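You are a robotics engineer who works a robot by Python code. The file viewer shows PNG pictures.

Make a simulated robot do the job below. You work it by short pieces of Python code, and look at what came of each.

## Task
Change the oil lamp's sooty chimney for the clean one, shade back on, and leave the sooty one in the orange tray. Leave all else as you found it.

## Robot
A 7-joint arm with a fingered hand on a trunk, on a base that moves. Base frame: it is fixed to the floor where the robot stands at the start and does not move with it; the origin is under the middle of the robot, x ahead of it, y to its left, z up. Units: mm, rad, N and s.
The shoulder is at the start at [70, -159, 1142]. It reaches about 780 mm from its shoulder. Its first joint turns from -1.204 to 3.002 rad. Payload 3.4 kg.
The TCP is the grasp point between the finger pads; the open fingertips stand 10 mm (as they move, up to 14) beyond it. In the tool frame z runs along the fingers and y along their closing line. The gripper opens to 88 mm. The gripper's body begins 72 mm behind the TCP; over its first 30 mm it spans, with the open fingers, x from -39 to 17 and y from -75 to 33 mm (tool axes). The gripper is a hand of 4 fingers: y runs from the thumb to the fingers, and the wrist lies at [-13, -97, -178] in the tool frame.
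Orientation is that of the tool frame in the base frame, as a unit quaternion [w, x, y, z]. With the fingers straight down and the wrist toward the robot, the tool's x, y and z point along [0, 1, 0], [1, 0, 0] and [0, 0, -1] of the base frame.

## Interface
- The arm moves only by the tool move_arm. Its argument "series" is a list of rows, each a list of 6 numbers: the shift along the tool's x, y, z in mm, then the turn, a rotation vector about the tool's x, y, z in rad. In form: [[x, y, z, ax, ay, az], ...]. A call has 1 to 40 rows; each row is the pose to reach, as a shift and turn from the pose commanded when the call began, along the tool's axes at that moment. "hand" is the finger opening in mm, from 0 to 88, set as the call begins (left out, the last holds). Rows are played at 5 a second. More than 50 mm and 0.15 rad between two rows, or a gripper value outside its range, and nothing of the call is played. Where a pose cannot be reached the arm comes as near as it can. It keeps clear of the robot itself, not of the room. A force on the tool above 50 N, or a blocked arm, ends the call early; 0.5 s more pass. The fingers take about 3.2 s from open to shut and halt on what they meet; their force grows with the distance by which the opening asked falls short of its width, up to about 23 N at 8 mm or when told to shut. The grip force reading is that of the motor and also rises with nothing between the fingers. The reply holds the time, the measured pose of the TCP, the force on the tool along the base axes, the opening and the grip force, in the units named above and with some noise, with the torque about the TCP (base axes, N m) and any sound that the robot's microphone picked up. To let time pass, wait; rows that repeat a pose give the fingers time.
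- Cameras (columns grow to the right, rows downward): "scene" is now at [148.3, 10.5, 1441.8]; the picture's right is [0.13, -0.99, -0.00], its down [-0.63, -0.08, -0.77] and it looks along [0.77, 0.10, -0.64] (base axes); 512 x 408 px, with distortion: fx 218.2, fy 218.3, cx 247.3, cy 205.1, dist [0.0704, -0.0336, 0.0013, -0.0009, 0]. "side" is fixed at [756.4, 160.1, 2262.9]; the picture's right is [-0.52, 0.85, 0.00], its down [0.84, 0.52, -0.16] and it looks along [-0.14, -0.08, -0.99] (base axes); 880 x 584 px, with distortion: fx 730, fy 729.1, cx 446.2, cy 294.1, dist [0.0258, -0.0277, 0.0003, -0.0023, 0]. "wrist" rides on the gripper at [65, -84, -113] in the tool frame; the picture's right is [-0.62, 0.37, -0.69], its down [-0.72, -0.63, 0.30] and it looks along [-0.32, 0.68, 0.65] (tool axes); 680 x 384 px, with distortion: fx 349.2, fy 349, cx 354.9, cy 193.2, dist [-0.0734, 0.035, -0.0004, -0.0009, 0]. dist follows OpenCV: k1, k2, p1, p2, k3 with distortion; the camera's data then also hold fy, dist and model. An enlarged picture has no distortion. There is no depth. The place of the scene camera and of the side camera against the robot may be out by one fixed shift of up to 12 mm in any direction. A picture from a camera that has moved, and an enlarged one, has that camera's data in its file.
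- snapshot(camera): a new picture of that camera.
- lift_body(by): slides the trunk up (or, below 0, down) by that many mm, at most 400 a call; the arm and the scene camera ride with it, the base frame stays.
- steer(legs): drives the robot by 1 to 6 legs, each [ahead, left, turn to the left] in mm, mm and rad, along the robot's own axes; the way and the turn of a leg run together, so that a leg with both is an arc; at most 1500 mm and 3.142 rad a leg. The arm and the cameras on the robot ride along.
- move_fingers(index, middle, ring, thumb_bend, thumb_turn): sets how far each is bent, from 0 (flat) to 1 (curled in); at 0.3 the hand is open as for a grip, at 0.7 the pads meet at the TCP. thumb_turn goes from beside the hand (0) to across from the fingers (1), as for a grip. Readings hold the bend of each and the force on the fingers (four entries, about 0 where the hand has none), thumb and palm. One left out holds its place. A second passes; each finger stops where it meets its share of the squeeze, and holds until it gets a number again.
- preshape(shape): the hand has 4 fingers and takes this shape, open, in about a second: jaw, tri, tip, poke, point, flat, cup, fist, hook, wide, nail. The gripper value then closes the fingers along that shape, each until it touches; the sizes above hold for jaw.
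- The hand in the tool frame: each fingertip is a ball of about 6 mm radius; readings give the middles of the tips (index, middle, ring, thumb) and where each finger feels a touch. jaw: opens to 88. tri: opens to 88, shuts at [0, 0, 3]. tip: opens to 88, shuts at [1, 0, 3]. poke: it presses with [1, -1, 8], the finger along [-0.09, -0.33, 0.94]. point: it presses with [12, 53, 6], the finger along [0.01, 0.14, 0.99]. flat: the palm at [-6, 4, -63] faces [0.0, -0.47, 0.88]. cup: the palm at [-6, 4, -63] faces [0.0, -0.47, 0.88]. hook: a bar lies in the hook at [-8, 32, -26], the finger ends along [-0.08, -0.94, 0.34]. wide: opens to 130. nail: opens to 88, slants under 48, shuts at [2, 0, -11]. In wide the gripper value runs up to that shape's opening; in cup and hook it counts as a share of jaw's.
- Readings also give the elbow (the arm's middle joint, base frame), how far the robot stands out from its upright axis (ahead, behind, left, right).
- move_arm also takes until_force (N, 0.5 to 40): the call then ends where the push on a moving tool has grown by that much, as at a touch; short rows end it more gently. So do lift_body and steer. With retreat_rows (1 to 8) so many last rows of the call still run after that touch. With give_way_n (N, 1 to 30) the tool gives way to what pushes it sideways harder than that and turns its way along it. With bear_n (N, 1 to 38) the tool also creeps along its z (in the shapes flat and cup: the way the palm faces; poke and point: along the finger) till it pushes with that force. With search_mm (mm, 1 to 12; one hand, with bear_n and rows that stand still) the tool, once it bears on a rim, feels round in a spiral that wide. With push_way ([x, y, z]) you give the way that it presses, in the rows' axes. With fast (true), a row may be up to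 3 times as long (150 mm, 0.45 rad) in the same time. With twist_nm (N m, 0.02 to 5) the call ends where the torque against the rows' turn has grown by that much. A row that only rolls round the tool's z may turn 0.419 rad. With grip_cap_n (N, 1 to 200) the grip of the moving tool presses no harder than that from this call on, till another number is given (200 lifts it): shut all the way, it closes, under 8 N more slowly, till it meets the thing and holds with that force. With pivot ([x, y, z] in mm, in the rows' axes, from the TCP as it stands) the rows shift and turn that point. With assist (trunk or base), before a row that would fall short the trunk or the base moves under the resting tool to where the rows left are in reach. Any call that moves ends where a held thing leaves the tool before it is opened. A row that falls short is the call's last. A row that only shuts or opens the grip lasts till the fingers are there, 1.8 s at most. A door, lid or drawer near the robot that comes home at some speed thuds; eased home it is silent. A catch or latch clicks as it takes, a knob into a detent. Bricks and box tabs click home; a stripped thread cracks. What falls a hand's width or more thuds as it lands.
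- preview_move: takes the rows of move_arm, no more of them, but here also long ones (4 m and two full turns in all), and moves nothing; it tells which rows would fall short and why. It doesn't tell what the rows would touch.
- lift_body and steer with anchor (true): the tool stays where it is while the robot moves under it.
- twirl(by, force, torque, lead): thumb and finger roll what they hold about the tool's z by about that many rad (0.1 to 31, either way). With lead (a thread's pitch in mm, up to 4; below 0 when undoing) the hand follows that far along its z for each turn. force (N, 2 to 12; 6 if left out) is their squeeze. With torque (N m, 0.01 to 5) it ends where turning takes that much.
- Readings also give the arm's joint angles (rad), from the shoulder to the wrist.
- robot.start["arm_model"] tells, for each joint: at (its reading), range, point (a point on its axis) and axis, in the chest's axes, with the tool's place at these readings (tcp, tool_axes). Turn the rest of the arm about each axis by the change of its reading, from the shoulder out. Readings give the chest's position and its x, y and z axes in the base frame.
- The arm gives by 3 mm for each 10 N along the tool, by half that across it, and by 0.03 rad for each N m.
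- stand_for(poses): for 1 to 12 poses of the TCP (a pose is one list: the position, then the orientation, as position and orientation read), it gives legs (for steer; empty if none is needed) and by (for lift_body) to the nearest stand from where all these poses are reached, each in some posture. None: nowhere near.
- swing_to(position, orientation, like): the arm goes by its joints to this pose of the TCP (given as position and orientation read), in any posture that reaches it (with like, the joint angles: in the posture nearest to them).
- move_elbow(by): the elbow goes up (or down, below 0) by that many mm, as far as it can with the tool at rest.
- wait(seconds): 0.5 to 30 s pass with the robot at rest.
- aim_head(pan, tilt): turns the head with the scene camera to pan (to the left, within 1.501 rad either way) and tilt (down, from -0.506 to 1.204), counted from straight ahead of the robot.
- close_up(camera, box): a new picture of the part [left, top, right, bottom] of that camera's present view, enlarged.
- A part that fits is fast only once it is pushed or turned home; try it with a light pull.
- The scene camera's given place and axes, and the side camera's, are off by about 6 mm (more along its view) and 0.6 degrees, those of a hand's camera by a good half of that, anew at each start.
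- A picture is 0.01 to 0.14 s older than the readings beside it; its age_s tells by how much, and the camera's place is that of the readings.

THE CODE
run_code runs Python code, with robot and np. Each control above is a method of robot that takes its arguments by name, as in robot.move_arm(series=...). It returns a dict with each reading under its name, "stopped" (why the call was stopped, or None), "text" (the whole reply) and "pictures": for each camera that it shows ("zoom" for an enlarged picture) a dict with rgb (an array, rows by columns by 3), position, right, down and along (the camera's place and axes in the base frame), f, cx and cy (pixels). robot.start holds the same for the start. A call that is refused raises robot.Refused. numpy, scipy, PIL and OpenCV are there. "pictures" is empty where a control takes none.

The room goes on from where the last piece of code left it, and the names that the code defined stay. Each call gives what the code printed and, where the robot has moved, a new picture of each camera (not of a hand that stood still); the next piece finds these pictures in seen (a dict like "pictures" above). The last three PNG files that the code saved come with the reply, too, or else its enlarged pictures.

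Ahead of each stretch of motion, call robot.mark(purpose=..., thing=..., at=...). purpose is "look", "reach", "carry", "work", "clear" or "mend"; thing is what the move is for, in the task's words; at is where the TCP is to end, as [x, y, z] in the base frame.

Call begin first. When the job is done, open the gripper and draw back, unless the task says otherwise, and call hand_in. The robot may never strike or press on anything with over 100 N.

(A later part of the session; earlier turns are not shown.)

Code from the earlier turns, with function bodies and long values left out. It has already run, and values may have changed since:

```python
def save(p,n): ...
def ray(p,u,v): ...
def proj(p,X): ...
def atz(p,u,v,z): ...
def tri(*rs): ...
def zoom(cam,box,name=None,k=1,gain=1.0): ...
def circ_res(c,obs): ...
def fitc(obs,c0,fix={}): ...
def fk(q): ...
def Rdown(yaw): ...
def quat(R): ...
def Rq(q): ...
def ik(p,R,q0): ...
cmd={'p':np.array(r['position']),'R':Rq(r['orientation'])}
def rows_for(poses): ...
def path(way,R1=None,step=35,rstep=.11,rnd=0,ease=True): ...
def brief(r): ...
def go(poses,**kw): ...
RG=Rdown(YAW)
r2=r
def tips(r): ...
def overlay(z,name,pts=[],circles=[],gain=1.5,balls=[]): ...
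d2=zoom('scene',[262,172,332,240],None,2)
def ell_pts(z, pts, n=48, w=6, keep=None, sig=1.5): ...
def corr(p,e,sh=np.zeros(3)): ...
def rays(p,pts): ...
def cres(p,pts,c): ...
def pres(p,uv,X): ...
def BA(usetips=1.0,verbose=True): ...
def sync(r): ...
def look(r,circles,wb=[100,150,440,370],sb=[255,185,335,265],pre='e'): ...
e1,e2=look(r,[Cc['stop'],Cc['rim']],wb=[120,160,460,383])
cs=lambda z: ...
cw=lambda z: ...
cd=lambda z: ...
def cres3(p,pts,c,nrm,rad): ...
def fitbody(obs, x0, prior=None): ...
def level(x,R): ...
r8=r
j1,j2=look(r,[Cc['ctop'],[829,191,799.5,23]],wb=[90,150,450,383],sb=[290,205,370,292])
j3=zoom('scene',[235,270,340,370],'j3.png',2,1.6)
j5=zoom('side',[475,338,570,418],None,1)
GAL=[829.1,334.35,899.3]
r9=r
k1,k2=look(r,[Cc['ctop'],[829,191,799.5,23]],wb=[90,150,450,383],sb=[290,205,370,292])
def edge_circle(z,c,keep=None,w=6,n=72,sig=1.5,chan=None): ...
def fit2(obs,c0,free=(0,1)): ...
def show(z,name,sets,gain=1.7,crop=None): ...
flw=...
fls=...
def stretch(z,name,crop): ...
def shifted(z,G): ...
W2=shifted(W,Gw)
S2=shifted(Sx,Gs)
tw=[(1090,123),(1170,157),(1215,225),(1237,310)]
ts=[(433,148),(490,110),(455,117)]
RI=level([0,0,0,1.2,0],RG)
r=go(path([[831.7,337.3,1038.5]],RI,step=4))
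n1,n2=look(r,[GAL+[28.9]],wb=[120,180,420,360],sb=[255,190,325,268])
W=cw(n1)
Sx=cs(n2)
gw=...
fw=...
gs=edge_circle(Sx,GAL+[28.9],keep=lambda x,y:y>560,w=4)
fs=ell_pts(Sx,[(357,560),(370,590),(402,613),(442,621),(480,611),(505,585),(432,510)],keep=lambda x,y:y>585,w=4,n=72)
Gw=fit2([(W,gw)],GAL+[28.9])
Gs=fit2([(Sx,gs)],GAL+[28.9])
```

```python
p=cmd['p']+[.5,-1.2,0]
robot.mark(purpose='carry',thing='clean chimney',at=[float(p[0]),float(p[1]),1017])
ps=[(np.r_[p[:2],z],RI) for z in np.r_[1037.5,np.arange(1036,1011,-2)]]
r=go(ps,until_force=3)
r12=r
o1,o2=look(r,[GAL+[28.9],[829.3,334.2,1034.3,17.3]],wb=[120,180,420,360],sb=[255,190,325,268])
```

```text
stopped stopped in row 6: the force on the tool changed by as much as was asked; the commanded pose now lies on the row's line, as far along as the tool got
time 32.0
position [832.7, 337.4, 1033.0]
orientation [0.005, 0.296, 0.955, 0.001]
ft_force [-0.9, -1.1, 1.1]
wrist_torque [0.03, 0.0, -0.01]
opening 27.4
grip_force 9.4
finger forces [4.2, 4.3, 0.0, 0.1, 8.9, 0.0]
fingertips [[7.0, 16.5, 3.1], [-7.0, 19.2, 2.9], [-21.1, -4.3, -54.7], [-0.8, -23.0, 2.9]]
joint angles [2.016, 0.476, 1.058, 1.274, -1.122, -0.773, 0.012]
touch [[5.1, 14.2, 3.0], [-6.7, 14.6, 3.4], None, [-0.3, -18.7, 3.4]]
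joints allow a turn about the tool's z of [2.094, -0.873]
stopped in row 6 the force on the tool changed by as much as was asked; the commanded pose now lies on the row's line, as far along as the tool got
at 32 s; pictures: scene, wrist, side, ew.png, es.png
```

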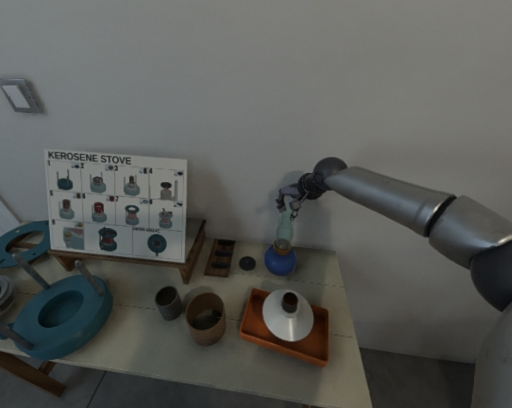

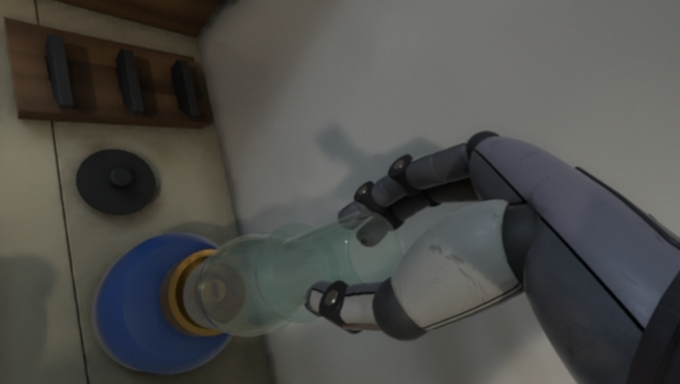

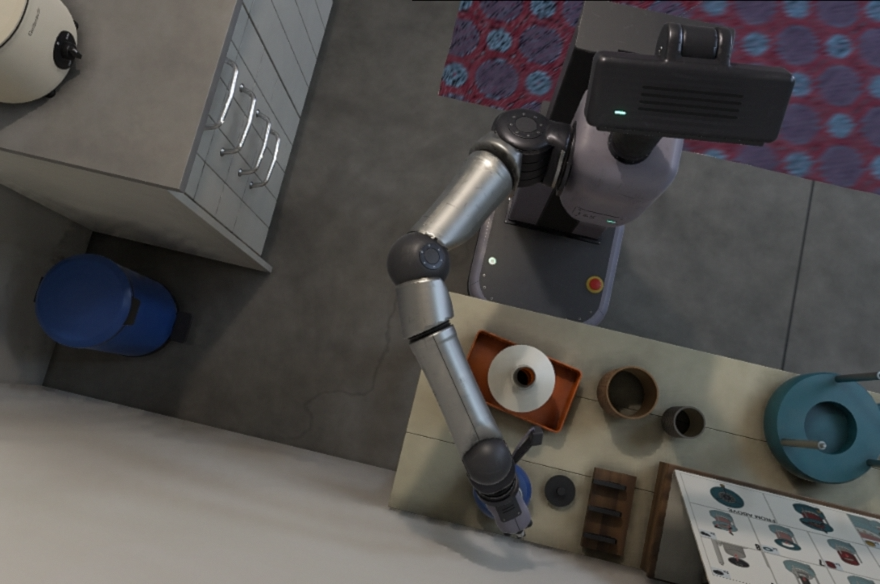

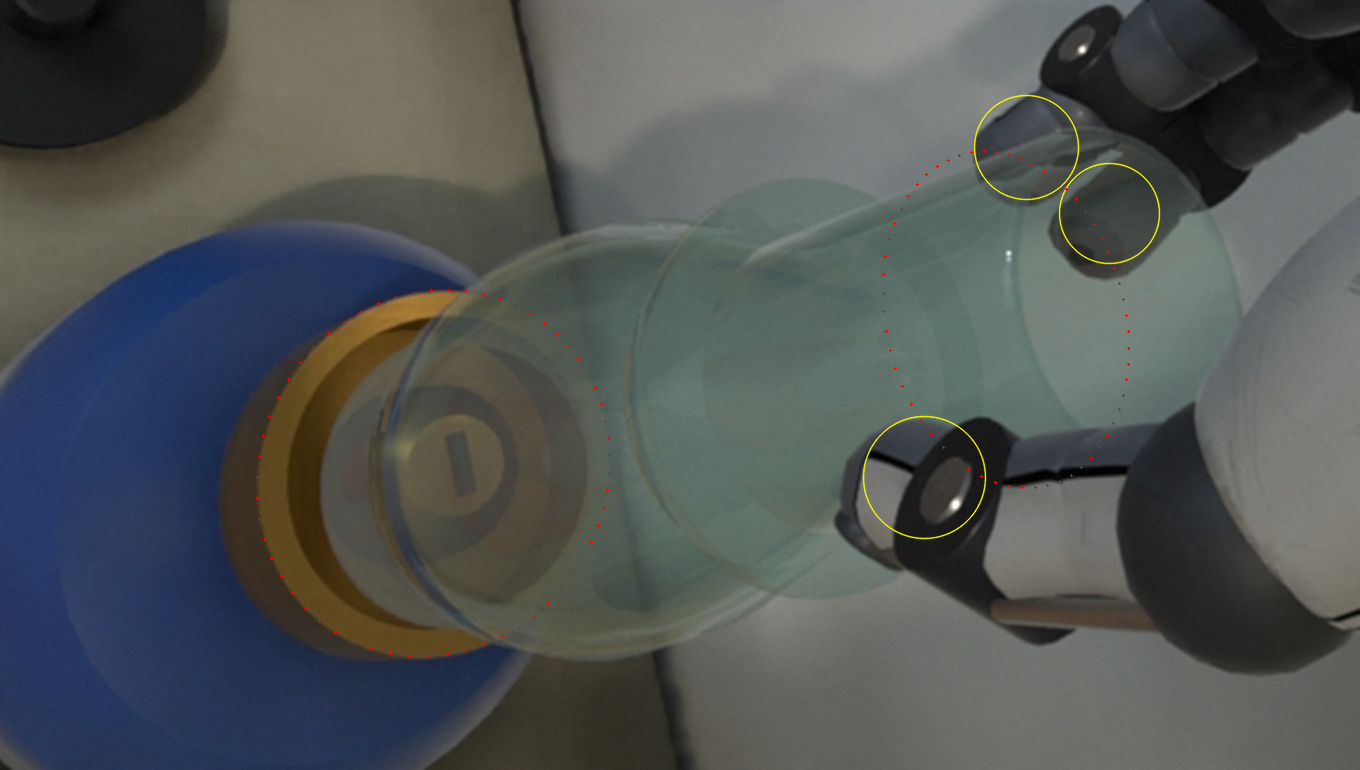

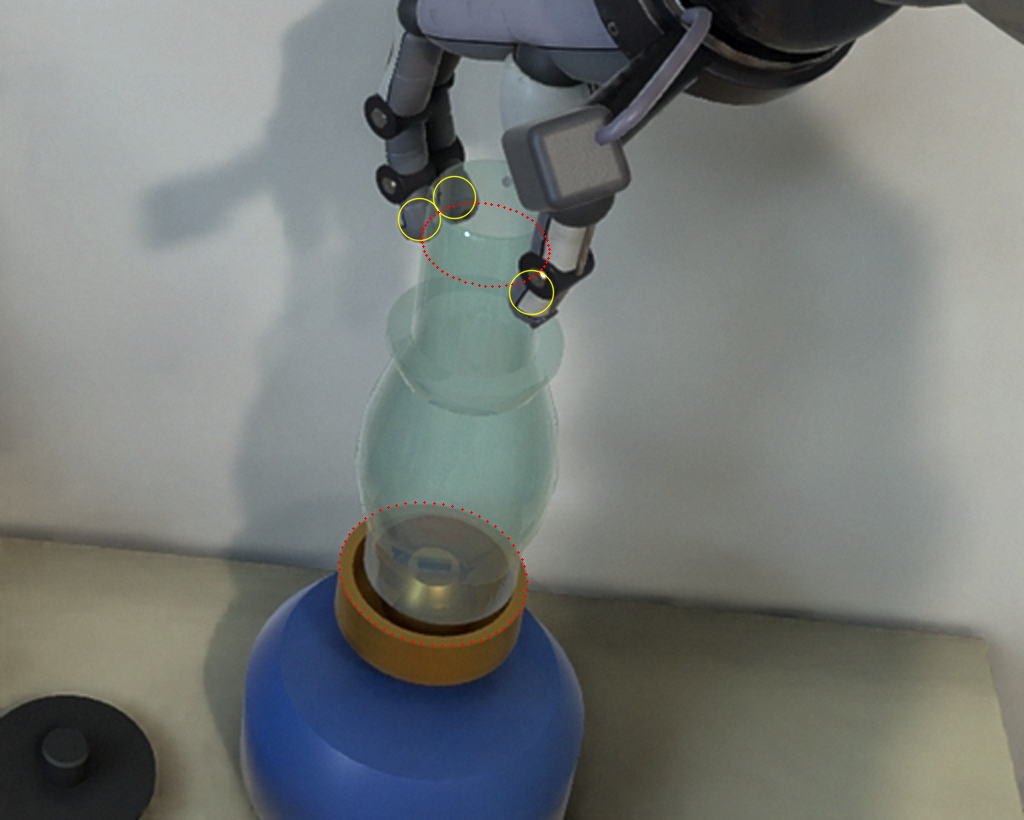

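```python
W=cw(o1);Sx=cs(o2)
gw=edge_circle(W,GAL+[28.9],keep=lambda x,y:x<440 or (y>645),w=6,n=72)
fw=ell_pts(W,[(321,490),(340,408),(378,364),(348,572),(393,613),(440,629),(596,472)],keep=lambda x,y:x<378 or (y>600 and x<440),w=4,n=72)
gs=edge_circle(Sx,GAL+[28.9],keep=lambda x,y:y>575,w=4)
fs=ell_pts(Sx,[(365,563),(378,593),(410,616),(450,624),(488,614),(513,588),(440,513)],keep=lambda x,y:y>585,w=4,n=72)
show(W,'mw.png',[gw,fw],crop=[180,280,640,690]);show(Sx,'ms.png',[gs,fs],crop=[300,440,580,700])
Gw=fit2([(W,gw)],GAL+[28.9]);Gs=fit2([(Sx,gs)],GAL+[28.9]);print(Gw,Gs)
for zf in (898,899.3,900.5):
    rad=23.4
    Fw=fit2([(W,fw)],[829,334,zf,rad]);Fs=fit2([(Sx,fs)],[829,334,zf,rad]);print(zf,rad,(Fw[0]-Gw[0])[:2],Fw[1],(Fs[0]-Gs[0])[:2],Fs[1])
fw_old=ell_pts(cw(n1),[(303,480),(322,395),(360,351),(330,560),(375,601),(425,618),(578,460)],keep=lambda x,y:x<360 or (y>590 and x<430),w=4,n=72)
print('if it sprang back in the grip',(fit2([(W,fw_old)],[829,334,899.3,23.4])[0]-Gw[0])[:2])
```

```text
(array([829.26, 334.15, 899.3 ,  28.9 ]), 0.03) (array([828.49, 334.15, 899.3 ,  28.9 ]), 0.04)
898 23.4 [ 3.92 -1.05] 0.08 [ 4.95 -0.81] 0.05
899.3 23.4 [ 3.49 -1.16] 0.05 [ 3.87 -1.02] 0.05
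900.5 23.4 [ 3.09 -1.26] 0.04 [ 2.87 -1.21] 0.05
if it sprang back in the grip [0.7  0.42]
at 32 s; pictures: mw.png, ms.png
```

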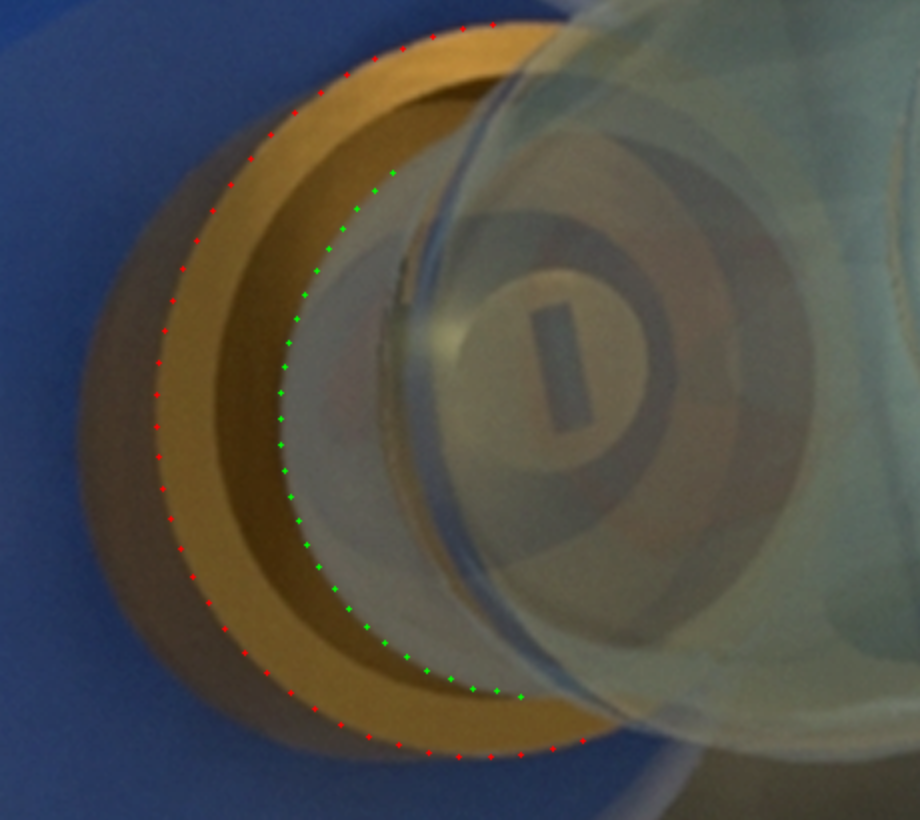

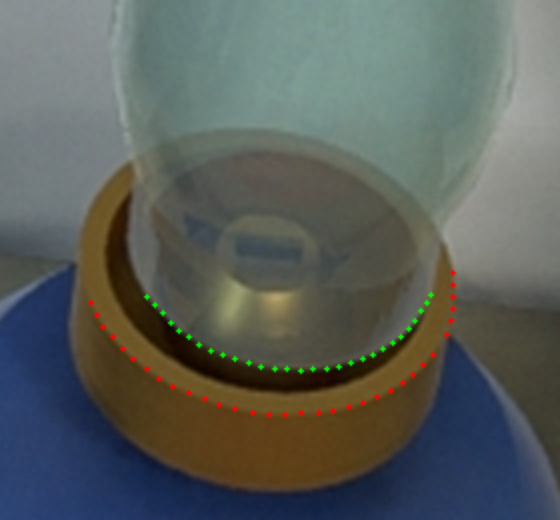

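```python
def foot_off(zf,guess=(0,0),draw=True):
    a=zoom('wrist',[120,180,420,360],None,2);b=zoom('scene',[255,190,325,268],None,2)
    W=cw(a);Sx=cs(b)
    G=np.array(GAL+[28.9])
    for w in (10,4):
        gw=edge_circle(W,G,keep=lambda x,y:x<410 or (y>648),w=w,n=72);G=fit2([(W,gw)],G)[0]
    gs=edge_circle(Sx,GAL+[28.9],keep=lambda x,y:y>575,w=4);G2=fit2([(Sx,gs)],GAL+[28.9])[0]
    Wb=dict(W);Wb['rgb']=np.repeat(W['rgb'][...,2:],3,2);Sb=dict(Sx);Sb['rgb']=np.repeat(Sx['rgb'][...,2:],3,2)
    F=np.r_[G[:2]+guess,zf,23.4];F2=np.r_[G2[:2]+guess,zf,23.4]
    for w in (16,5):
        u=proj(W,F[:3])[0]
        fw=edge_circle(Wb,F,keep=lambda x,y:x<u[0]-85 or (y>u[1]+100 and x<u[0]-20),w=w);F,e=fit2([(W,fw)],F)
        u=proj(Sx,F2[:3])[0]
        fs=edge_circle(Sb,F2,keep=lambda x,y:y>u[1]+20,w=w/2+1);F2,e2=fit2([(Sx,fs)],F2)
    if draw: show(W,'mw.png',[gw,fw]);show(Sx,'ms.png',[gs,fs])
    print('foot offset wrist',(F-G)[:2].round(2),e,'scene',(F2-G2)[:2].round(2),e2)
    return (F-G)[:2],(F2-G2)[:2]
p=cmd['p']+[-2,.4,2.2]
robot.mark(purpose='mend',thing='clean chimney',at=p.round(1).tolist())
RI=cmd['R']
r=go([(cmd['p']+[-.6,.1,1.8],RI),(p,RI)])
o=foot_off(902,(0,0))
```

```text
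stopped None
time 32.7
position [829.1, 336.3, 1034.8]
orientation [0.005, 0.296, 0.955, 0.002]
ft_force [-0.3, -0.2, -0.5]
wrist_torque [-0.01, 0.01, 0.0]
opening 25.8
grip_force 8.8
finger forces [3.8, 4.4, 0.0, 0.0, 8.3, 0.0]
fingertips [[8.2, 17.3, 4.4], [-6.9, 18.4, 3.8], [-21.1, -4.3, -54.7], [-0.8, -23.0, 2.9]]
joint angles [2.025, 0.48, 1.052, 1.29, -1.126, -0.77, 0.024]
touch [[6.2, 13.8, 4.1], [-6.7, 15.4, 3.4], None, [-0.4, -18.7, 2.9]]
joints allow a turn about the tool's z of [1.92, -0.873]
foot offset wrist [-0.61  0.88] 0.06 scene [-1.57  0.8 ] 0.03
at 33 s; pictures: scene, wrist, side, mw.png, ms.png
```

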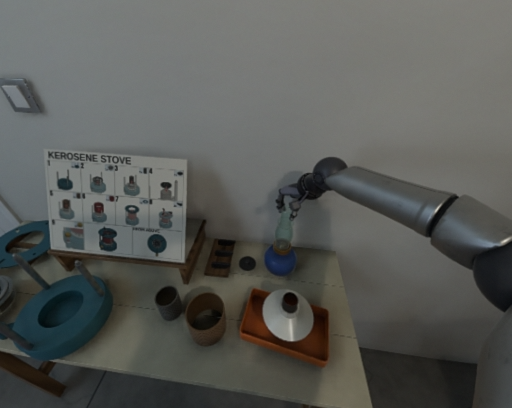

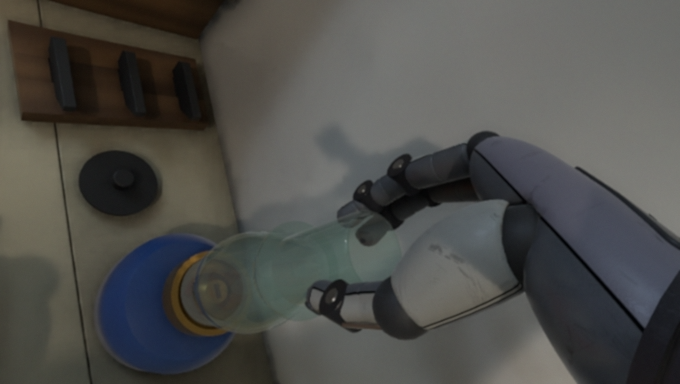

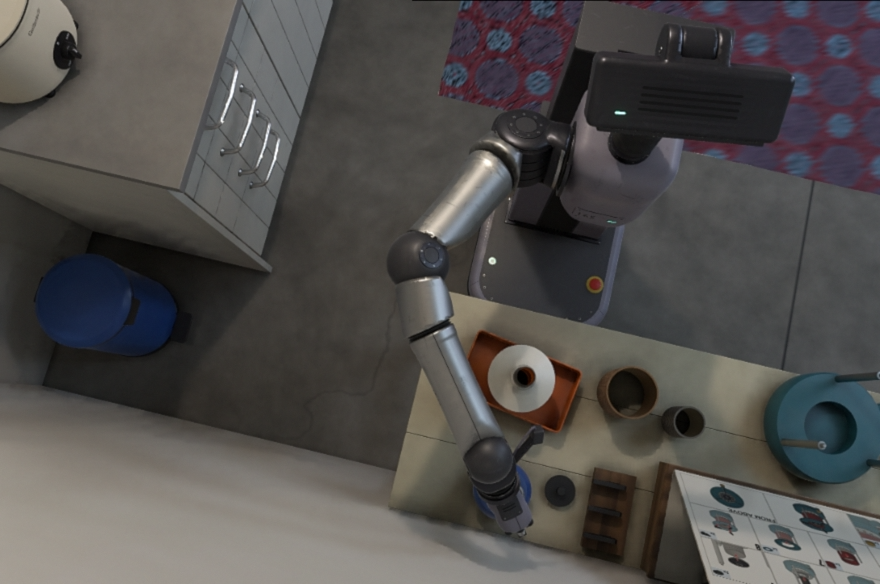

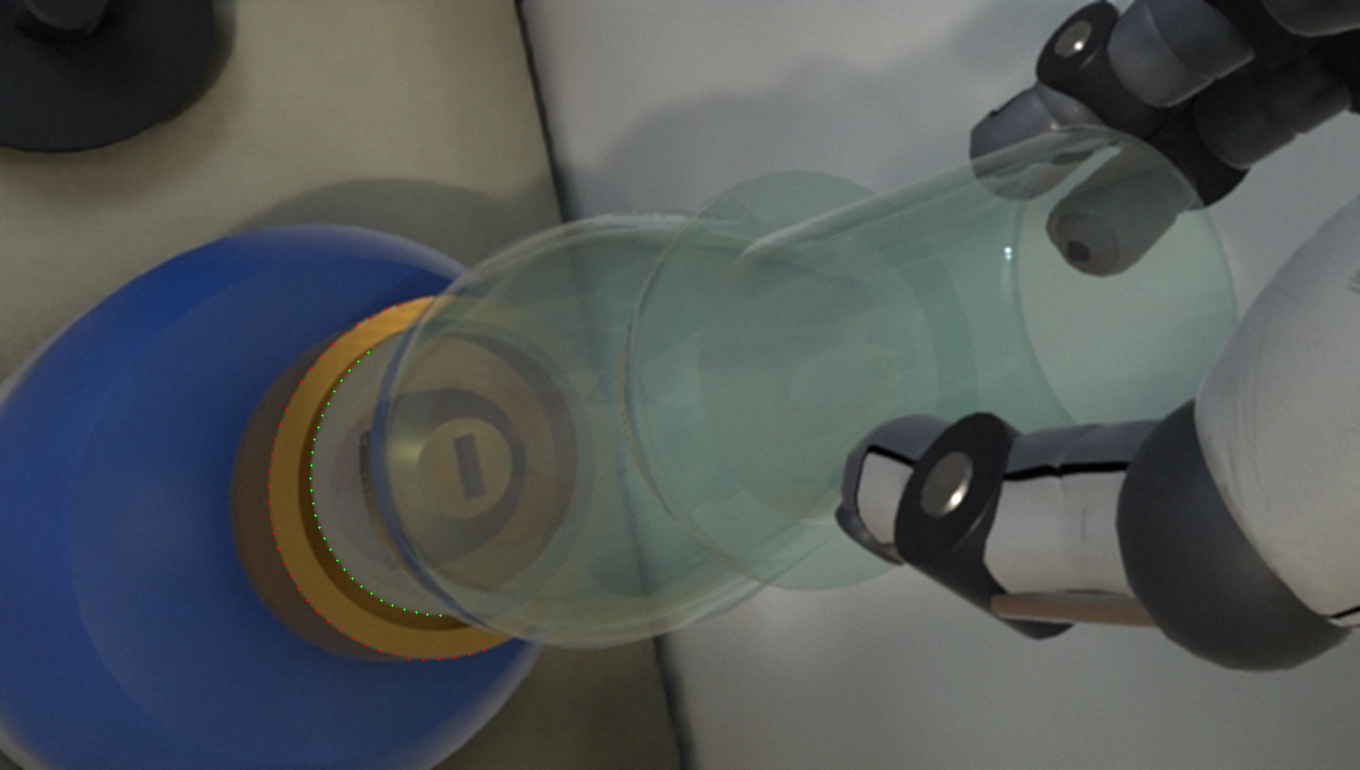

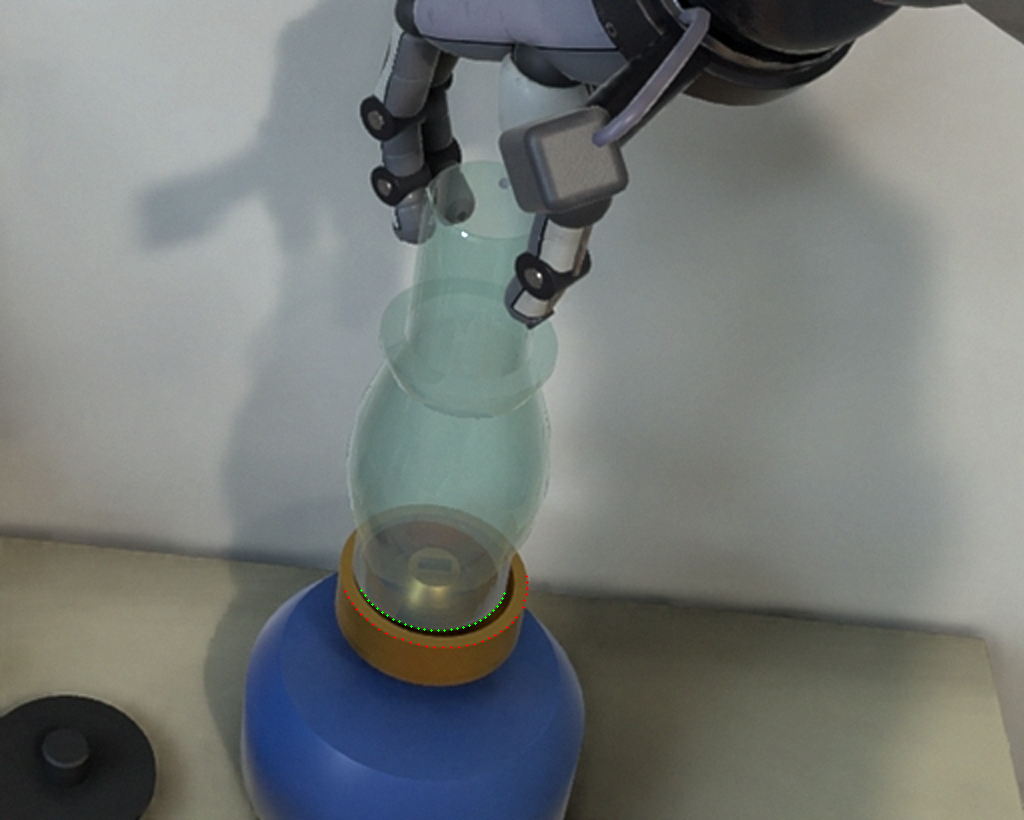

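```python
p=cmd['p']+[-.2,-.9,0]
robot.mark(purpose='carry',thing='clean chimney',at=[float(p[0]),float(p[1]),1018])
ps=[(np.r_[p[:2],p[2]-dz],RI) for dz in np.r_[0,.7,1.7,3,np.arange(5,23,2)]]
r=go(ps,until_force=3)
r13=r
o1,o2=look(r,[GAL+[28.9],[829.3,334.2,1034.3,17.3]],wb=[120,180,420,360],sb=[255,190,325,268])
```

```text
stopped stopped in row 13: the force on the tool changed by as much as was asked; the commanded pose now lies on the row's line, as far along as the tool got
time 35.8
position [830.3, 336.5, 1019.4]
orientation [0.006, 0.296, 0.955, 0.002]
ft_force [-0.4, -0.6, 1.4]
wrist_torque [0.01, 0.0, -0.01]
opening 26.2
grip_force 9.3
finger forces [4.0, 4.7, 0.1, 0.0, 8.9, 0.1]
fingertips [[8.2, 17.3, 4.4], [-6.9, 18.4, 3.8], [-21.1, -4.3, -54.7], [-0.8, -23.0, 2.9]]
joint angles [2.011, 0.483, 1.03, 1.307, -1.136, -0.731, 0.033]
touch [[6.2, 14.2, 4.6], [-7.3, 15.9, 3.2], None, [0.0, -18.5, 2.9]]
joints allow a turn about the tool's z of [2.094, -0.873]
stopped in row 13 the force on the tool changed by as much as was asked; the commanded pose now lies on the row's line, as far along as the tool got
at 36 s; pictures: scene, wrist, side, ew.png, es.png
```

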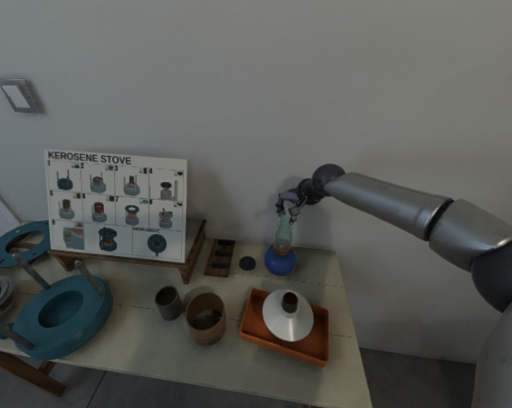

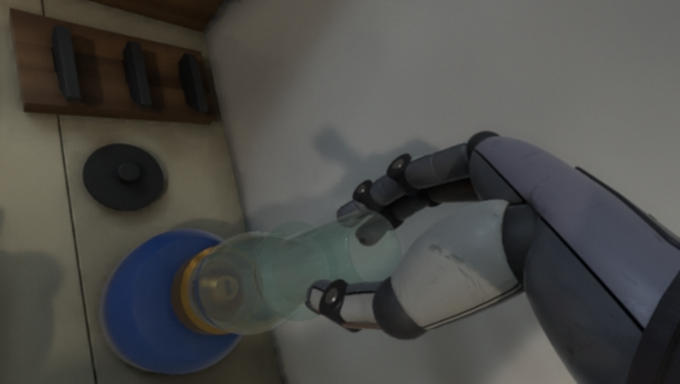

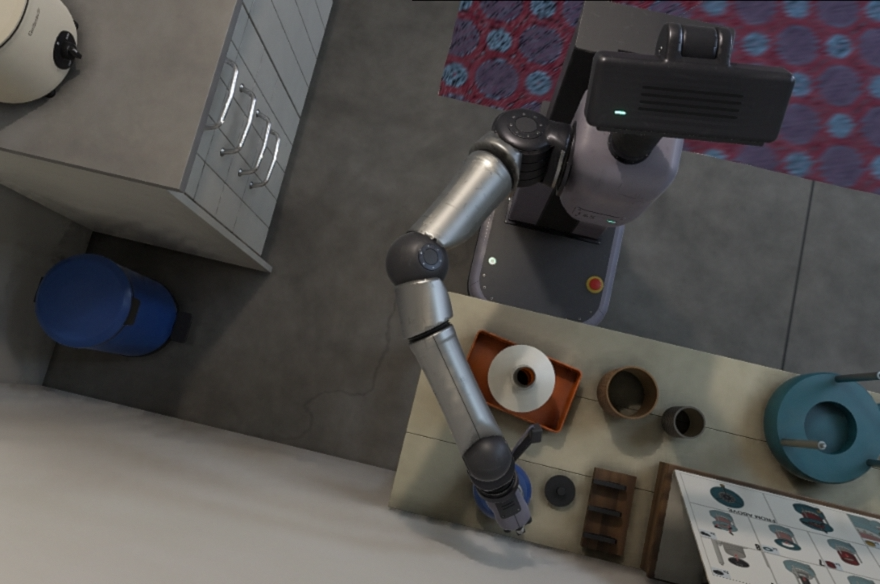

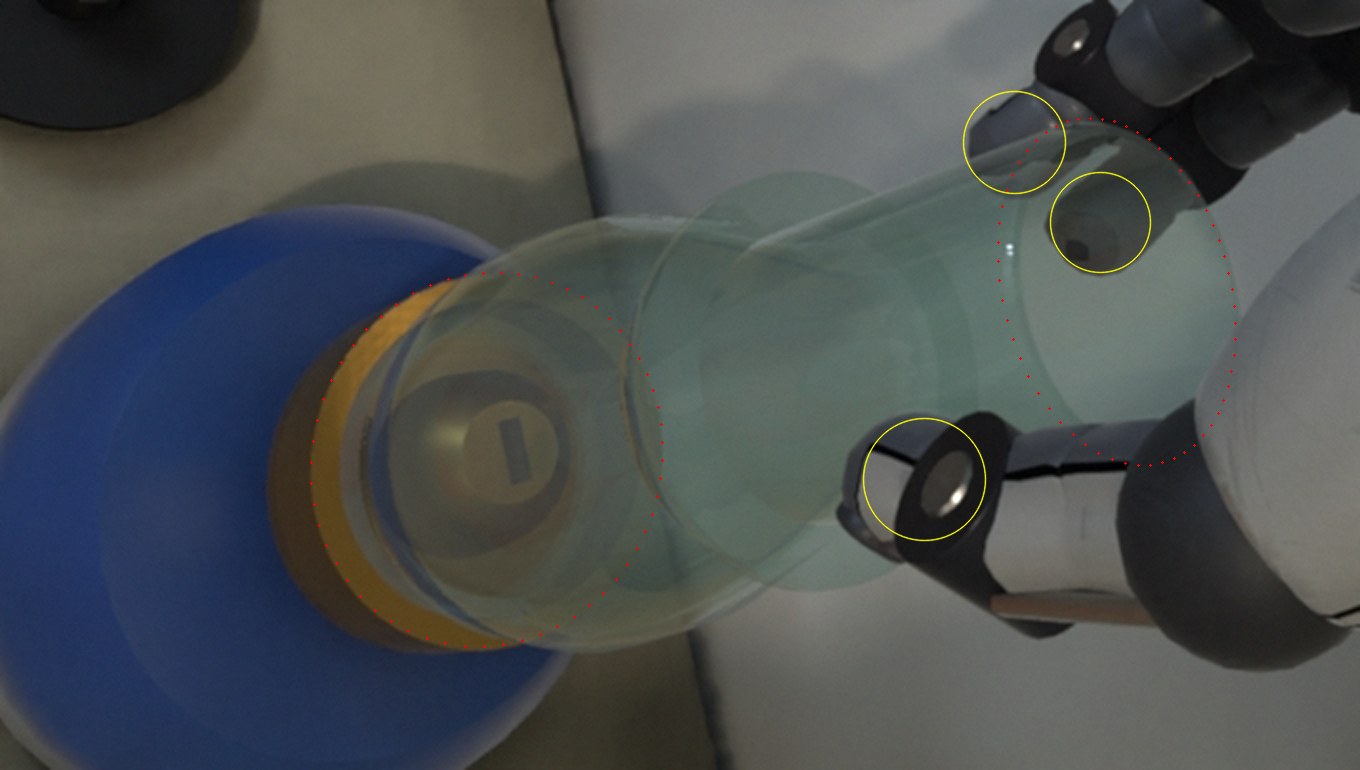

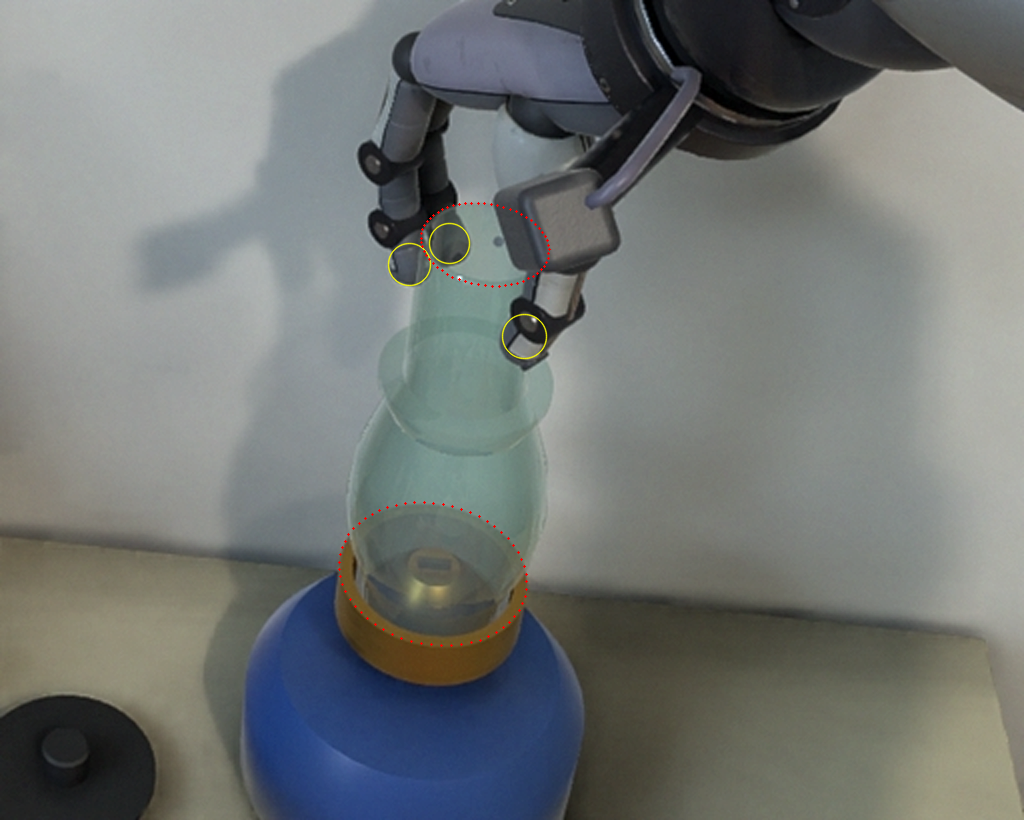

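```python
def tray_(z,r,uv):
    o,d=ray(z,*uv);R=Rq(r['orientation']);return R.T@(o-np.array(r['position'])),R.T@d
print('ring knuckle',tri(tray_(cs(d2),r2,(502,226)),tray_(cs(j2),r8,(561,227)),tray_(cs(k2),r9,(532,324))))
print('thumb ball',tri(tray_(cs(d2),r2,(616,338)),tray_(cs(j2),r8,(684,347)),tray_(cw(j1),r8,(1120,532))))
rs=ell_pts(j3,[(302,345),(728,405),(545,588),(495,161),(370,201),(665,250),(380,520),(680,520)],w=5,keep=lambda x,y:y>210)
rd=edge_circle(cd(j5),[635,254,884,62.9],w=14)
RIM=fit2([(cs(j3),rs),(cd(j5),rd)],[635,254,884,62.9],(0,1,2));print('rim',RIM)
print('neck top',fit2([(cs(j3),[(440,300),(609,310),(535,376),(475,357),(585,357)])],np.r_[RIM[0][:2],922,23.4],(2,)))
print('neck bottom',fit2([(cs(j3),[(532,402),(490,390),(572,391)])],np.r_[RIM[0][:2],906,23.4],(2,)),fit2([(cw(e1),[(587,350),(605,440),(650,500)])],[828.8,333.9,990,23.4],(2,)))
print('top',fit2([(cs(j3),[(472,235),(603,250),(533,184)])],np.r_[RIM[0][:2],951,17.3],(1,2)))
robot.mark(purpose='clear',thing='clean chimney',at=cmd['p'].round(1).tolist())
r=go([(cmd['p'].copy(),cmd['R'])],hand=66)
if r['opening']>52:
    g=np.r_[RIM[0][:2]+RG[:2,1]*1.7,RIM[0][2]+33]
    robot.mark(purpose='reach',thing='shade',at=g.round(1).tolist())
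    r=go(path([np.r_[cmd['p'][:2],1078],np.r_[g[:2],1045],np.r_[g[:2],968]],RG,step=34,rnd=30))
    r14=r
    p1,p2=look(r,[RIM[0],np.r_[RIM[0][:2],RIM[0][2]+38,23.4]],wb=[90,150,450,383],sb=[235,250,350,360])
```

```text
ring knuckle (array([-13.2,  17.1, -34.3]), [0.5, 1.2, 1.0])
thumb ball (array([  3.9, -37.4, -45.5]), [0.5, 0.5, 0.2])
rim (array([633.14, 254.19, 887.09,  62.9 ]), 0.05)
neck top (array([633.14, 254.19, 922.7 ,  23.4 ]), 0.85)
neck bottom (array([633.14, 254.19, 908.96,  23.4 ]), 0.05) (array([828.8 , 333.9 , 989.33,  23.4 ]), 0.19)
top (array([633.14, 254.93, 953.18,  17.3 ]), 0.56)
stopped None
time 37.0
position [830.5, 336.7, 1019.0]
orientation [0.006, 0.298, 0.955, 0.0]
ft_force [0.4, -0.5, 0.5]
wrist_torque [-0.01, -0.02, 0.01]
opening 67.5
grip_force 0.0
finger forces [0.0, 0.0, 0.0, 0.1, 0.0, 0.0]
fingertips [[7.8, 37.8, 2.5], [-6.6, 38.4, 4.2], [-20.7, -6.4, -48.9], [0.1, -39.0, 3.1]]
joint angles [2.011, 0.482, 1.028, 1.306, -1.138, -0.73, 0.033]
mean force [-0.06, -0.09, 0.51]
joints allow a turn about the tool's z of [2.094, -0.873]
stopped None
time 40.1
position [632.4, 255.0, 967.3]
orientation [0.002, 0.299, 0.954, -0.001]
ft_force [0.0, -0.9, 0.0]
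wrist_torque [-0.02, -0.01, -0.03]
opening 67.6
grip_force 0.1
finger forces [0.0, 0.0, 0.0, 0.0, 0.1, 0.0]
fingertips [[8.4, 38.3, 3.7], [-6.8, 38.7, 3.6], [-21.6, -6.3, -46.0], [0.1, -39.0, 3.1]]
joint angles [2.388, 0.859, 0.705, 2.344, -1.895, -0.618, 0.944]
joints allow a turn about the tool's z of [3.142, -0.175]
at 40 s; pictures: scene, wrist, side, ew.png, es.png
```

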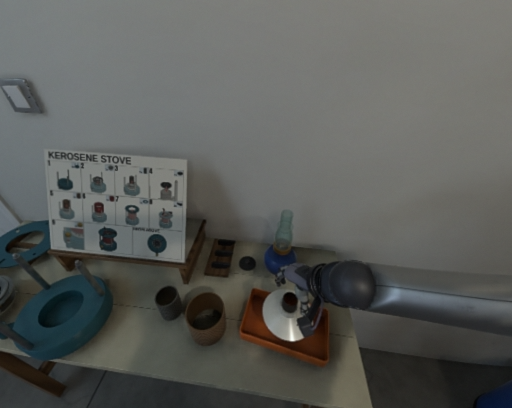

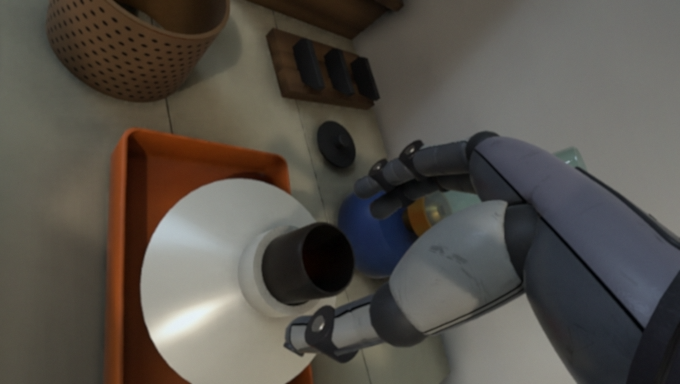

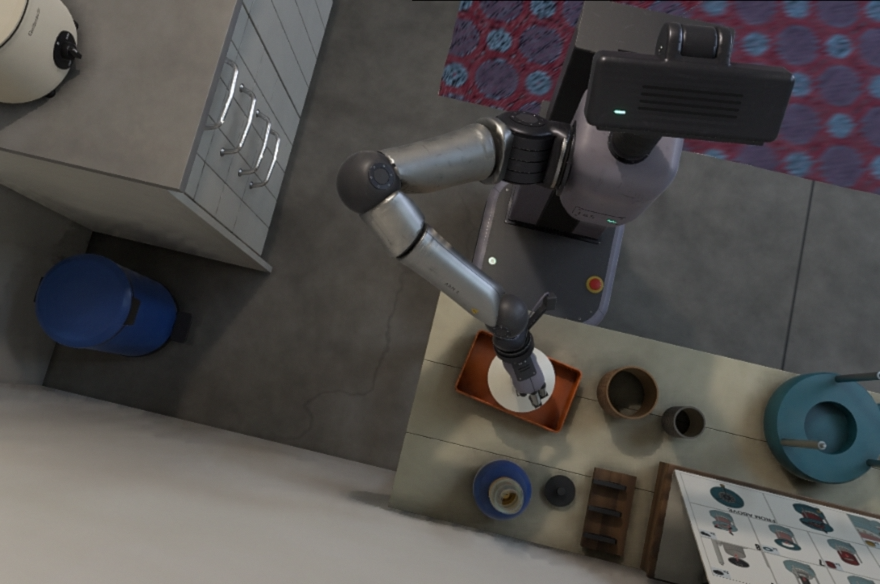

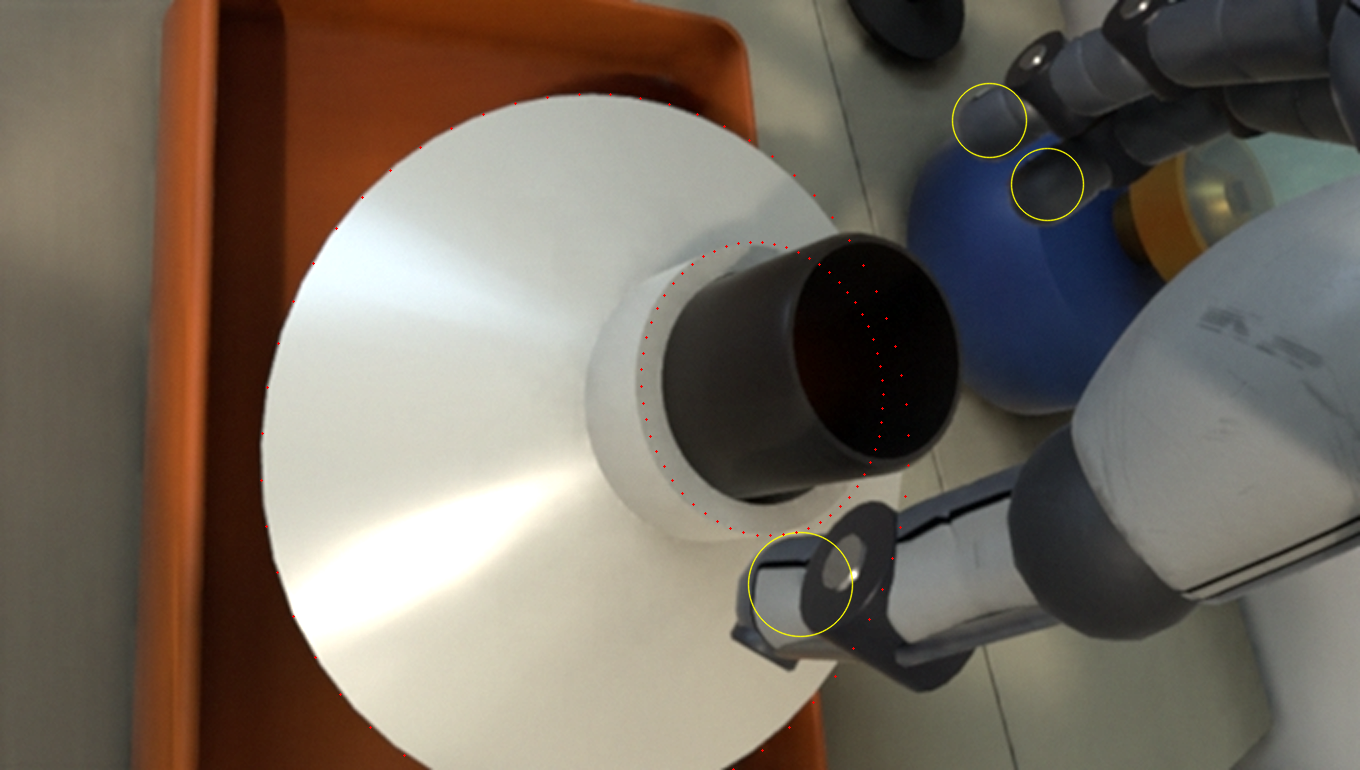

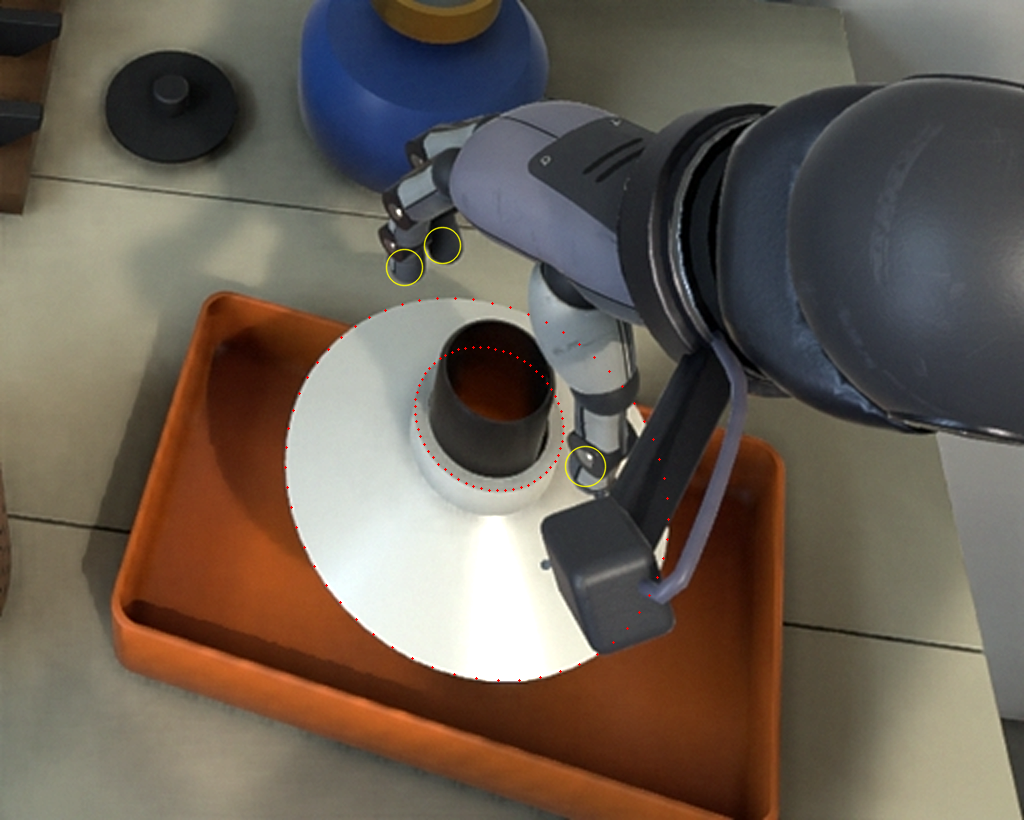

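```python
q5=zoom('side',[470,458,535,518],None,1);q6=zoom('scene',[255,200,315,262],None,2)
g=np.r_[RIM[0][:2]+RG[:2,1]*1.3-RG[:2,0]*0.8,920.7]
robot.mark(purpose='reach',thing='shade',at=g.round(1).tolist())
cmd['p']=(cmd['p']+np.array(r['position']))/2
print(g)
r=go(path([g+[0,0,30],g],RG,step=7,rnd=8),until_force=2.5,hand=62)
r15=r
p1,p2=look(r,[RIM[0],np.r_[RIM[0][:2],RIM[0][2]+37.5,23.4]],wb=[130,150,490,383],sb=[245,265,335,355])
```

```text
[634.53665202 254.80592462 920.7       ]
stopped None
time 42.6
position [635.0, 255.1, 920.6]
orientation [0.002, 0.299, 0.954, -0.001]
ft_force [0.1, 0.7, 0.0]
wrist_torque [0.0, 0.03, 0.0]
opening 60.5
grip_force 0.1
finger forces [0.1, 0.0, 0.2, 0.0, 0.0, 0.0]
fingertips [[7.0, 38.0, 2.9], [-6.0, 37.6, 2.9], [-20.8, -6.0, -47.3], [-0.1, -38.1, 2.1]]
joint angles [2.215, 0.848, 0.702, 2.325, -2.164, -0.606, 1.1]
joints allow a turn about the tool's z of [3.142, -0.175]
at 43 s; pictures: scene, wrist, side, ew.png, es.png
```

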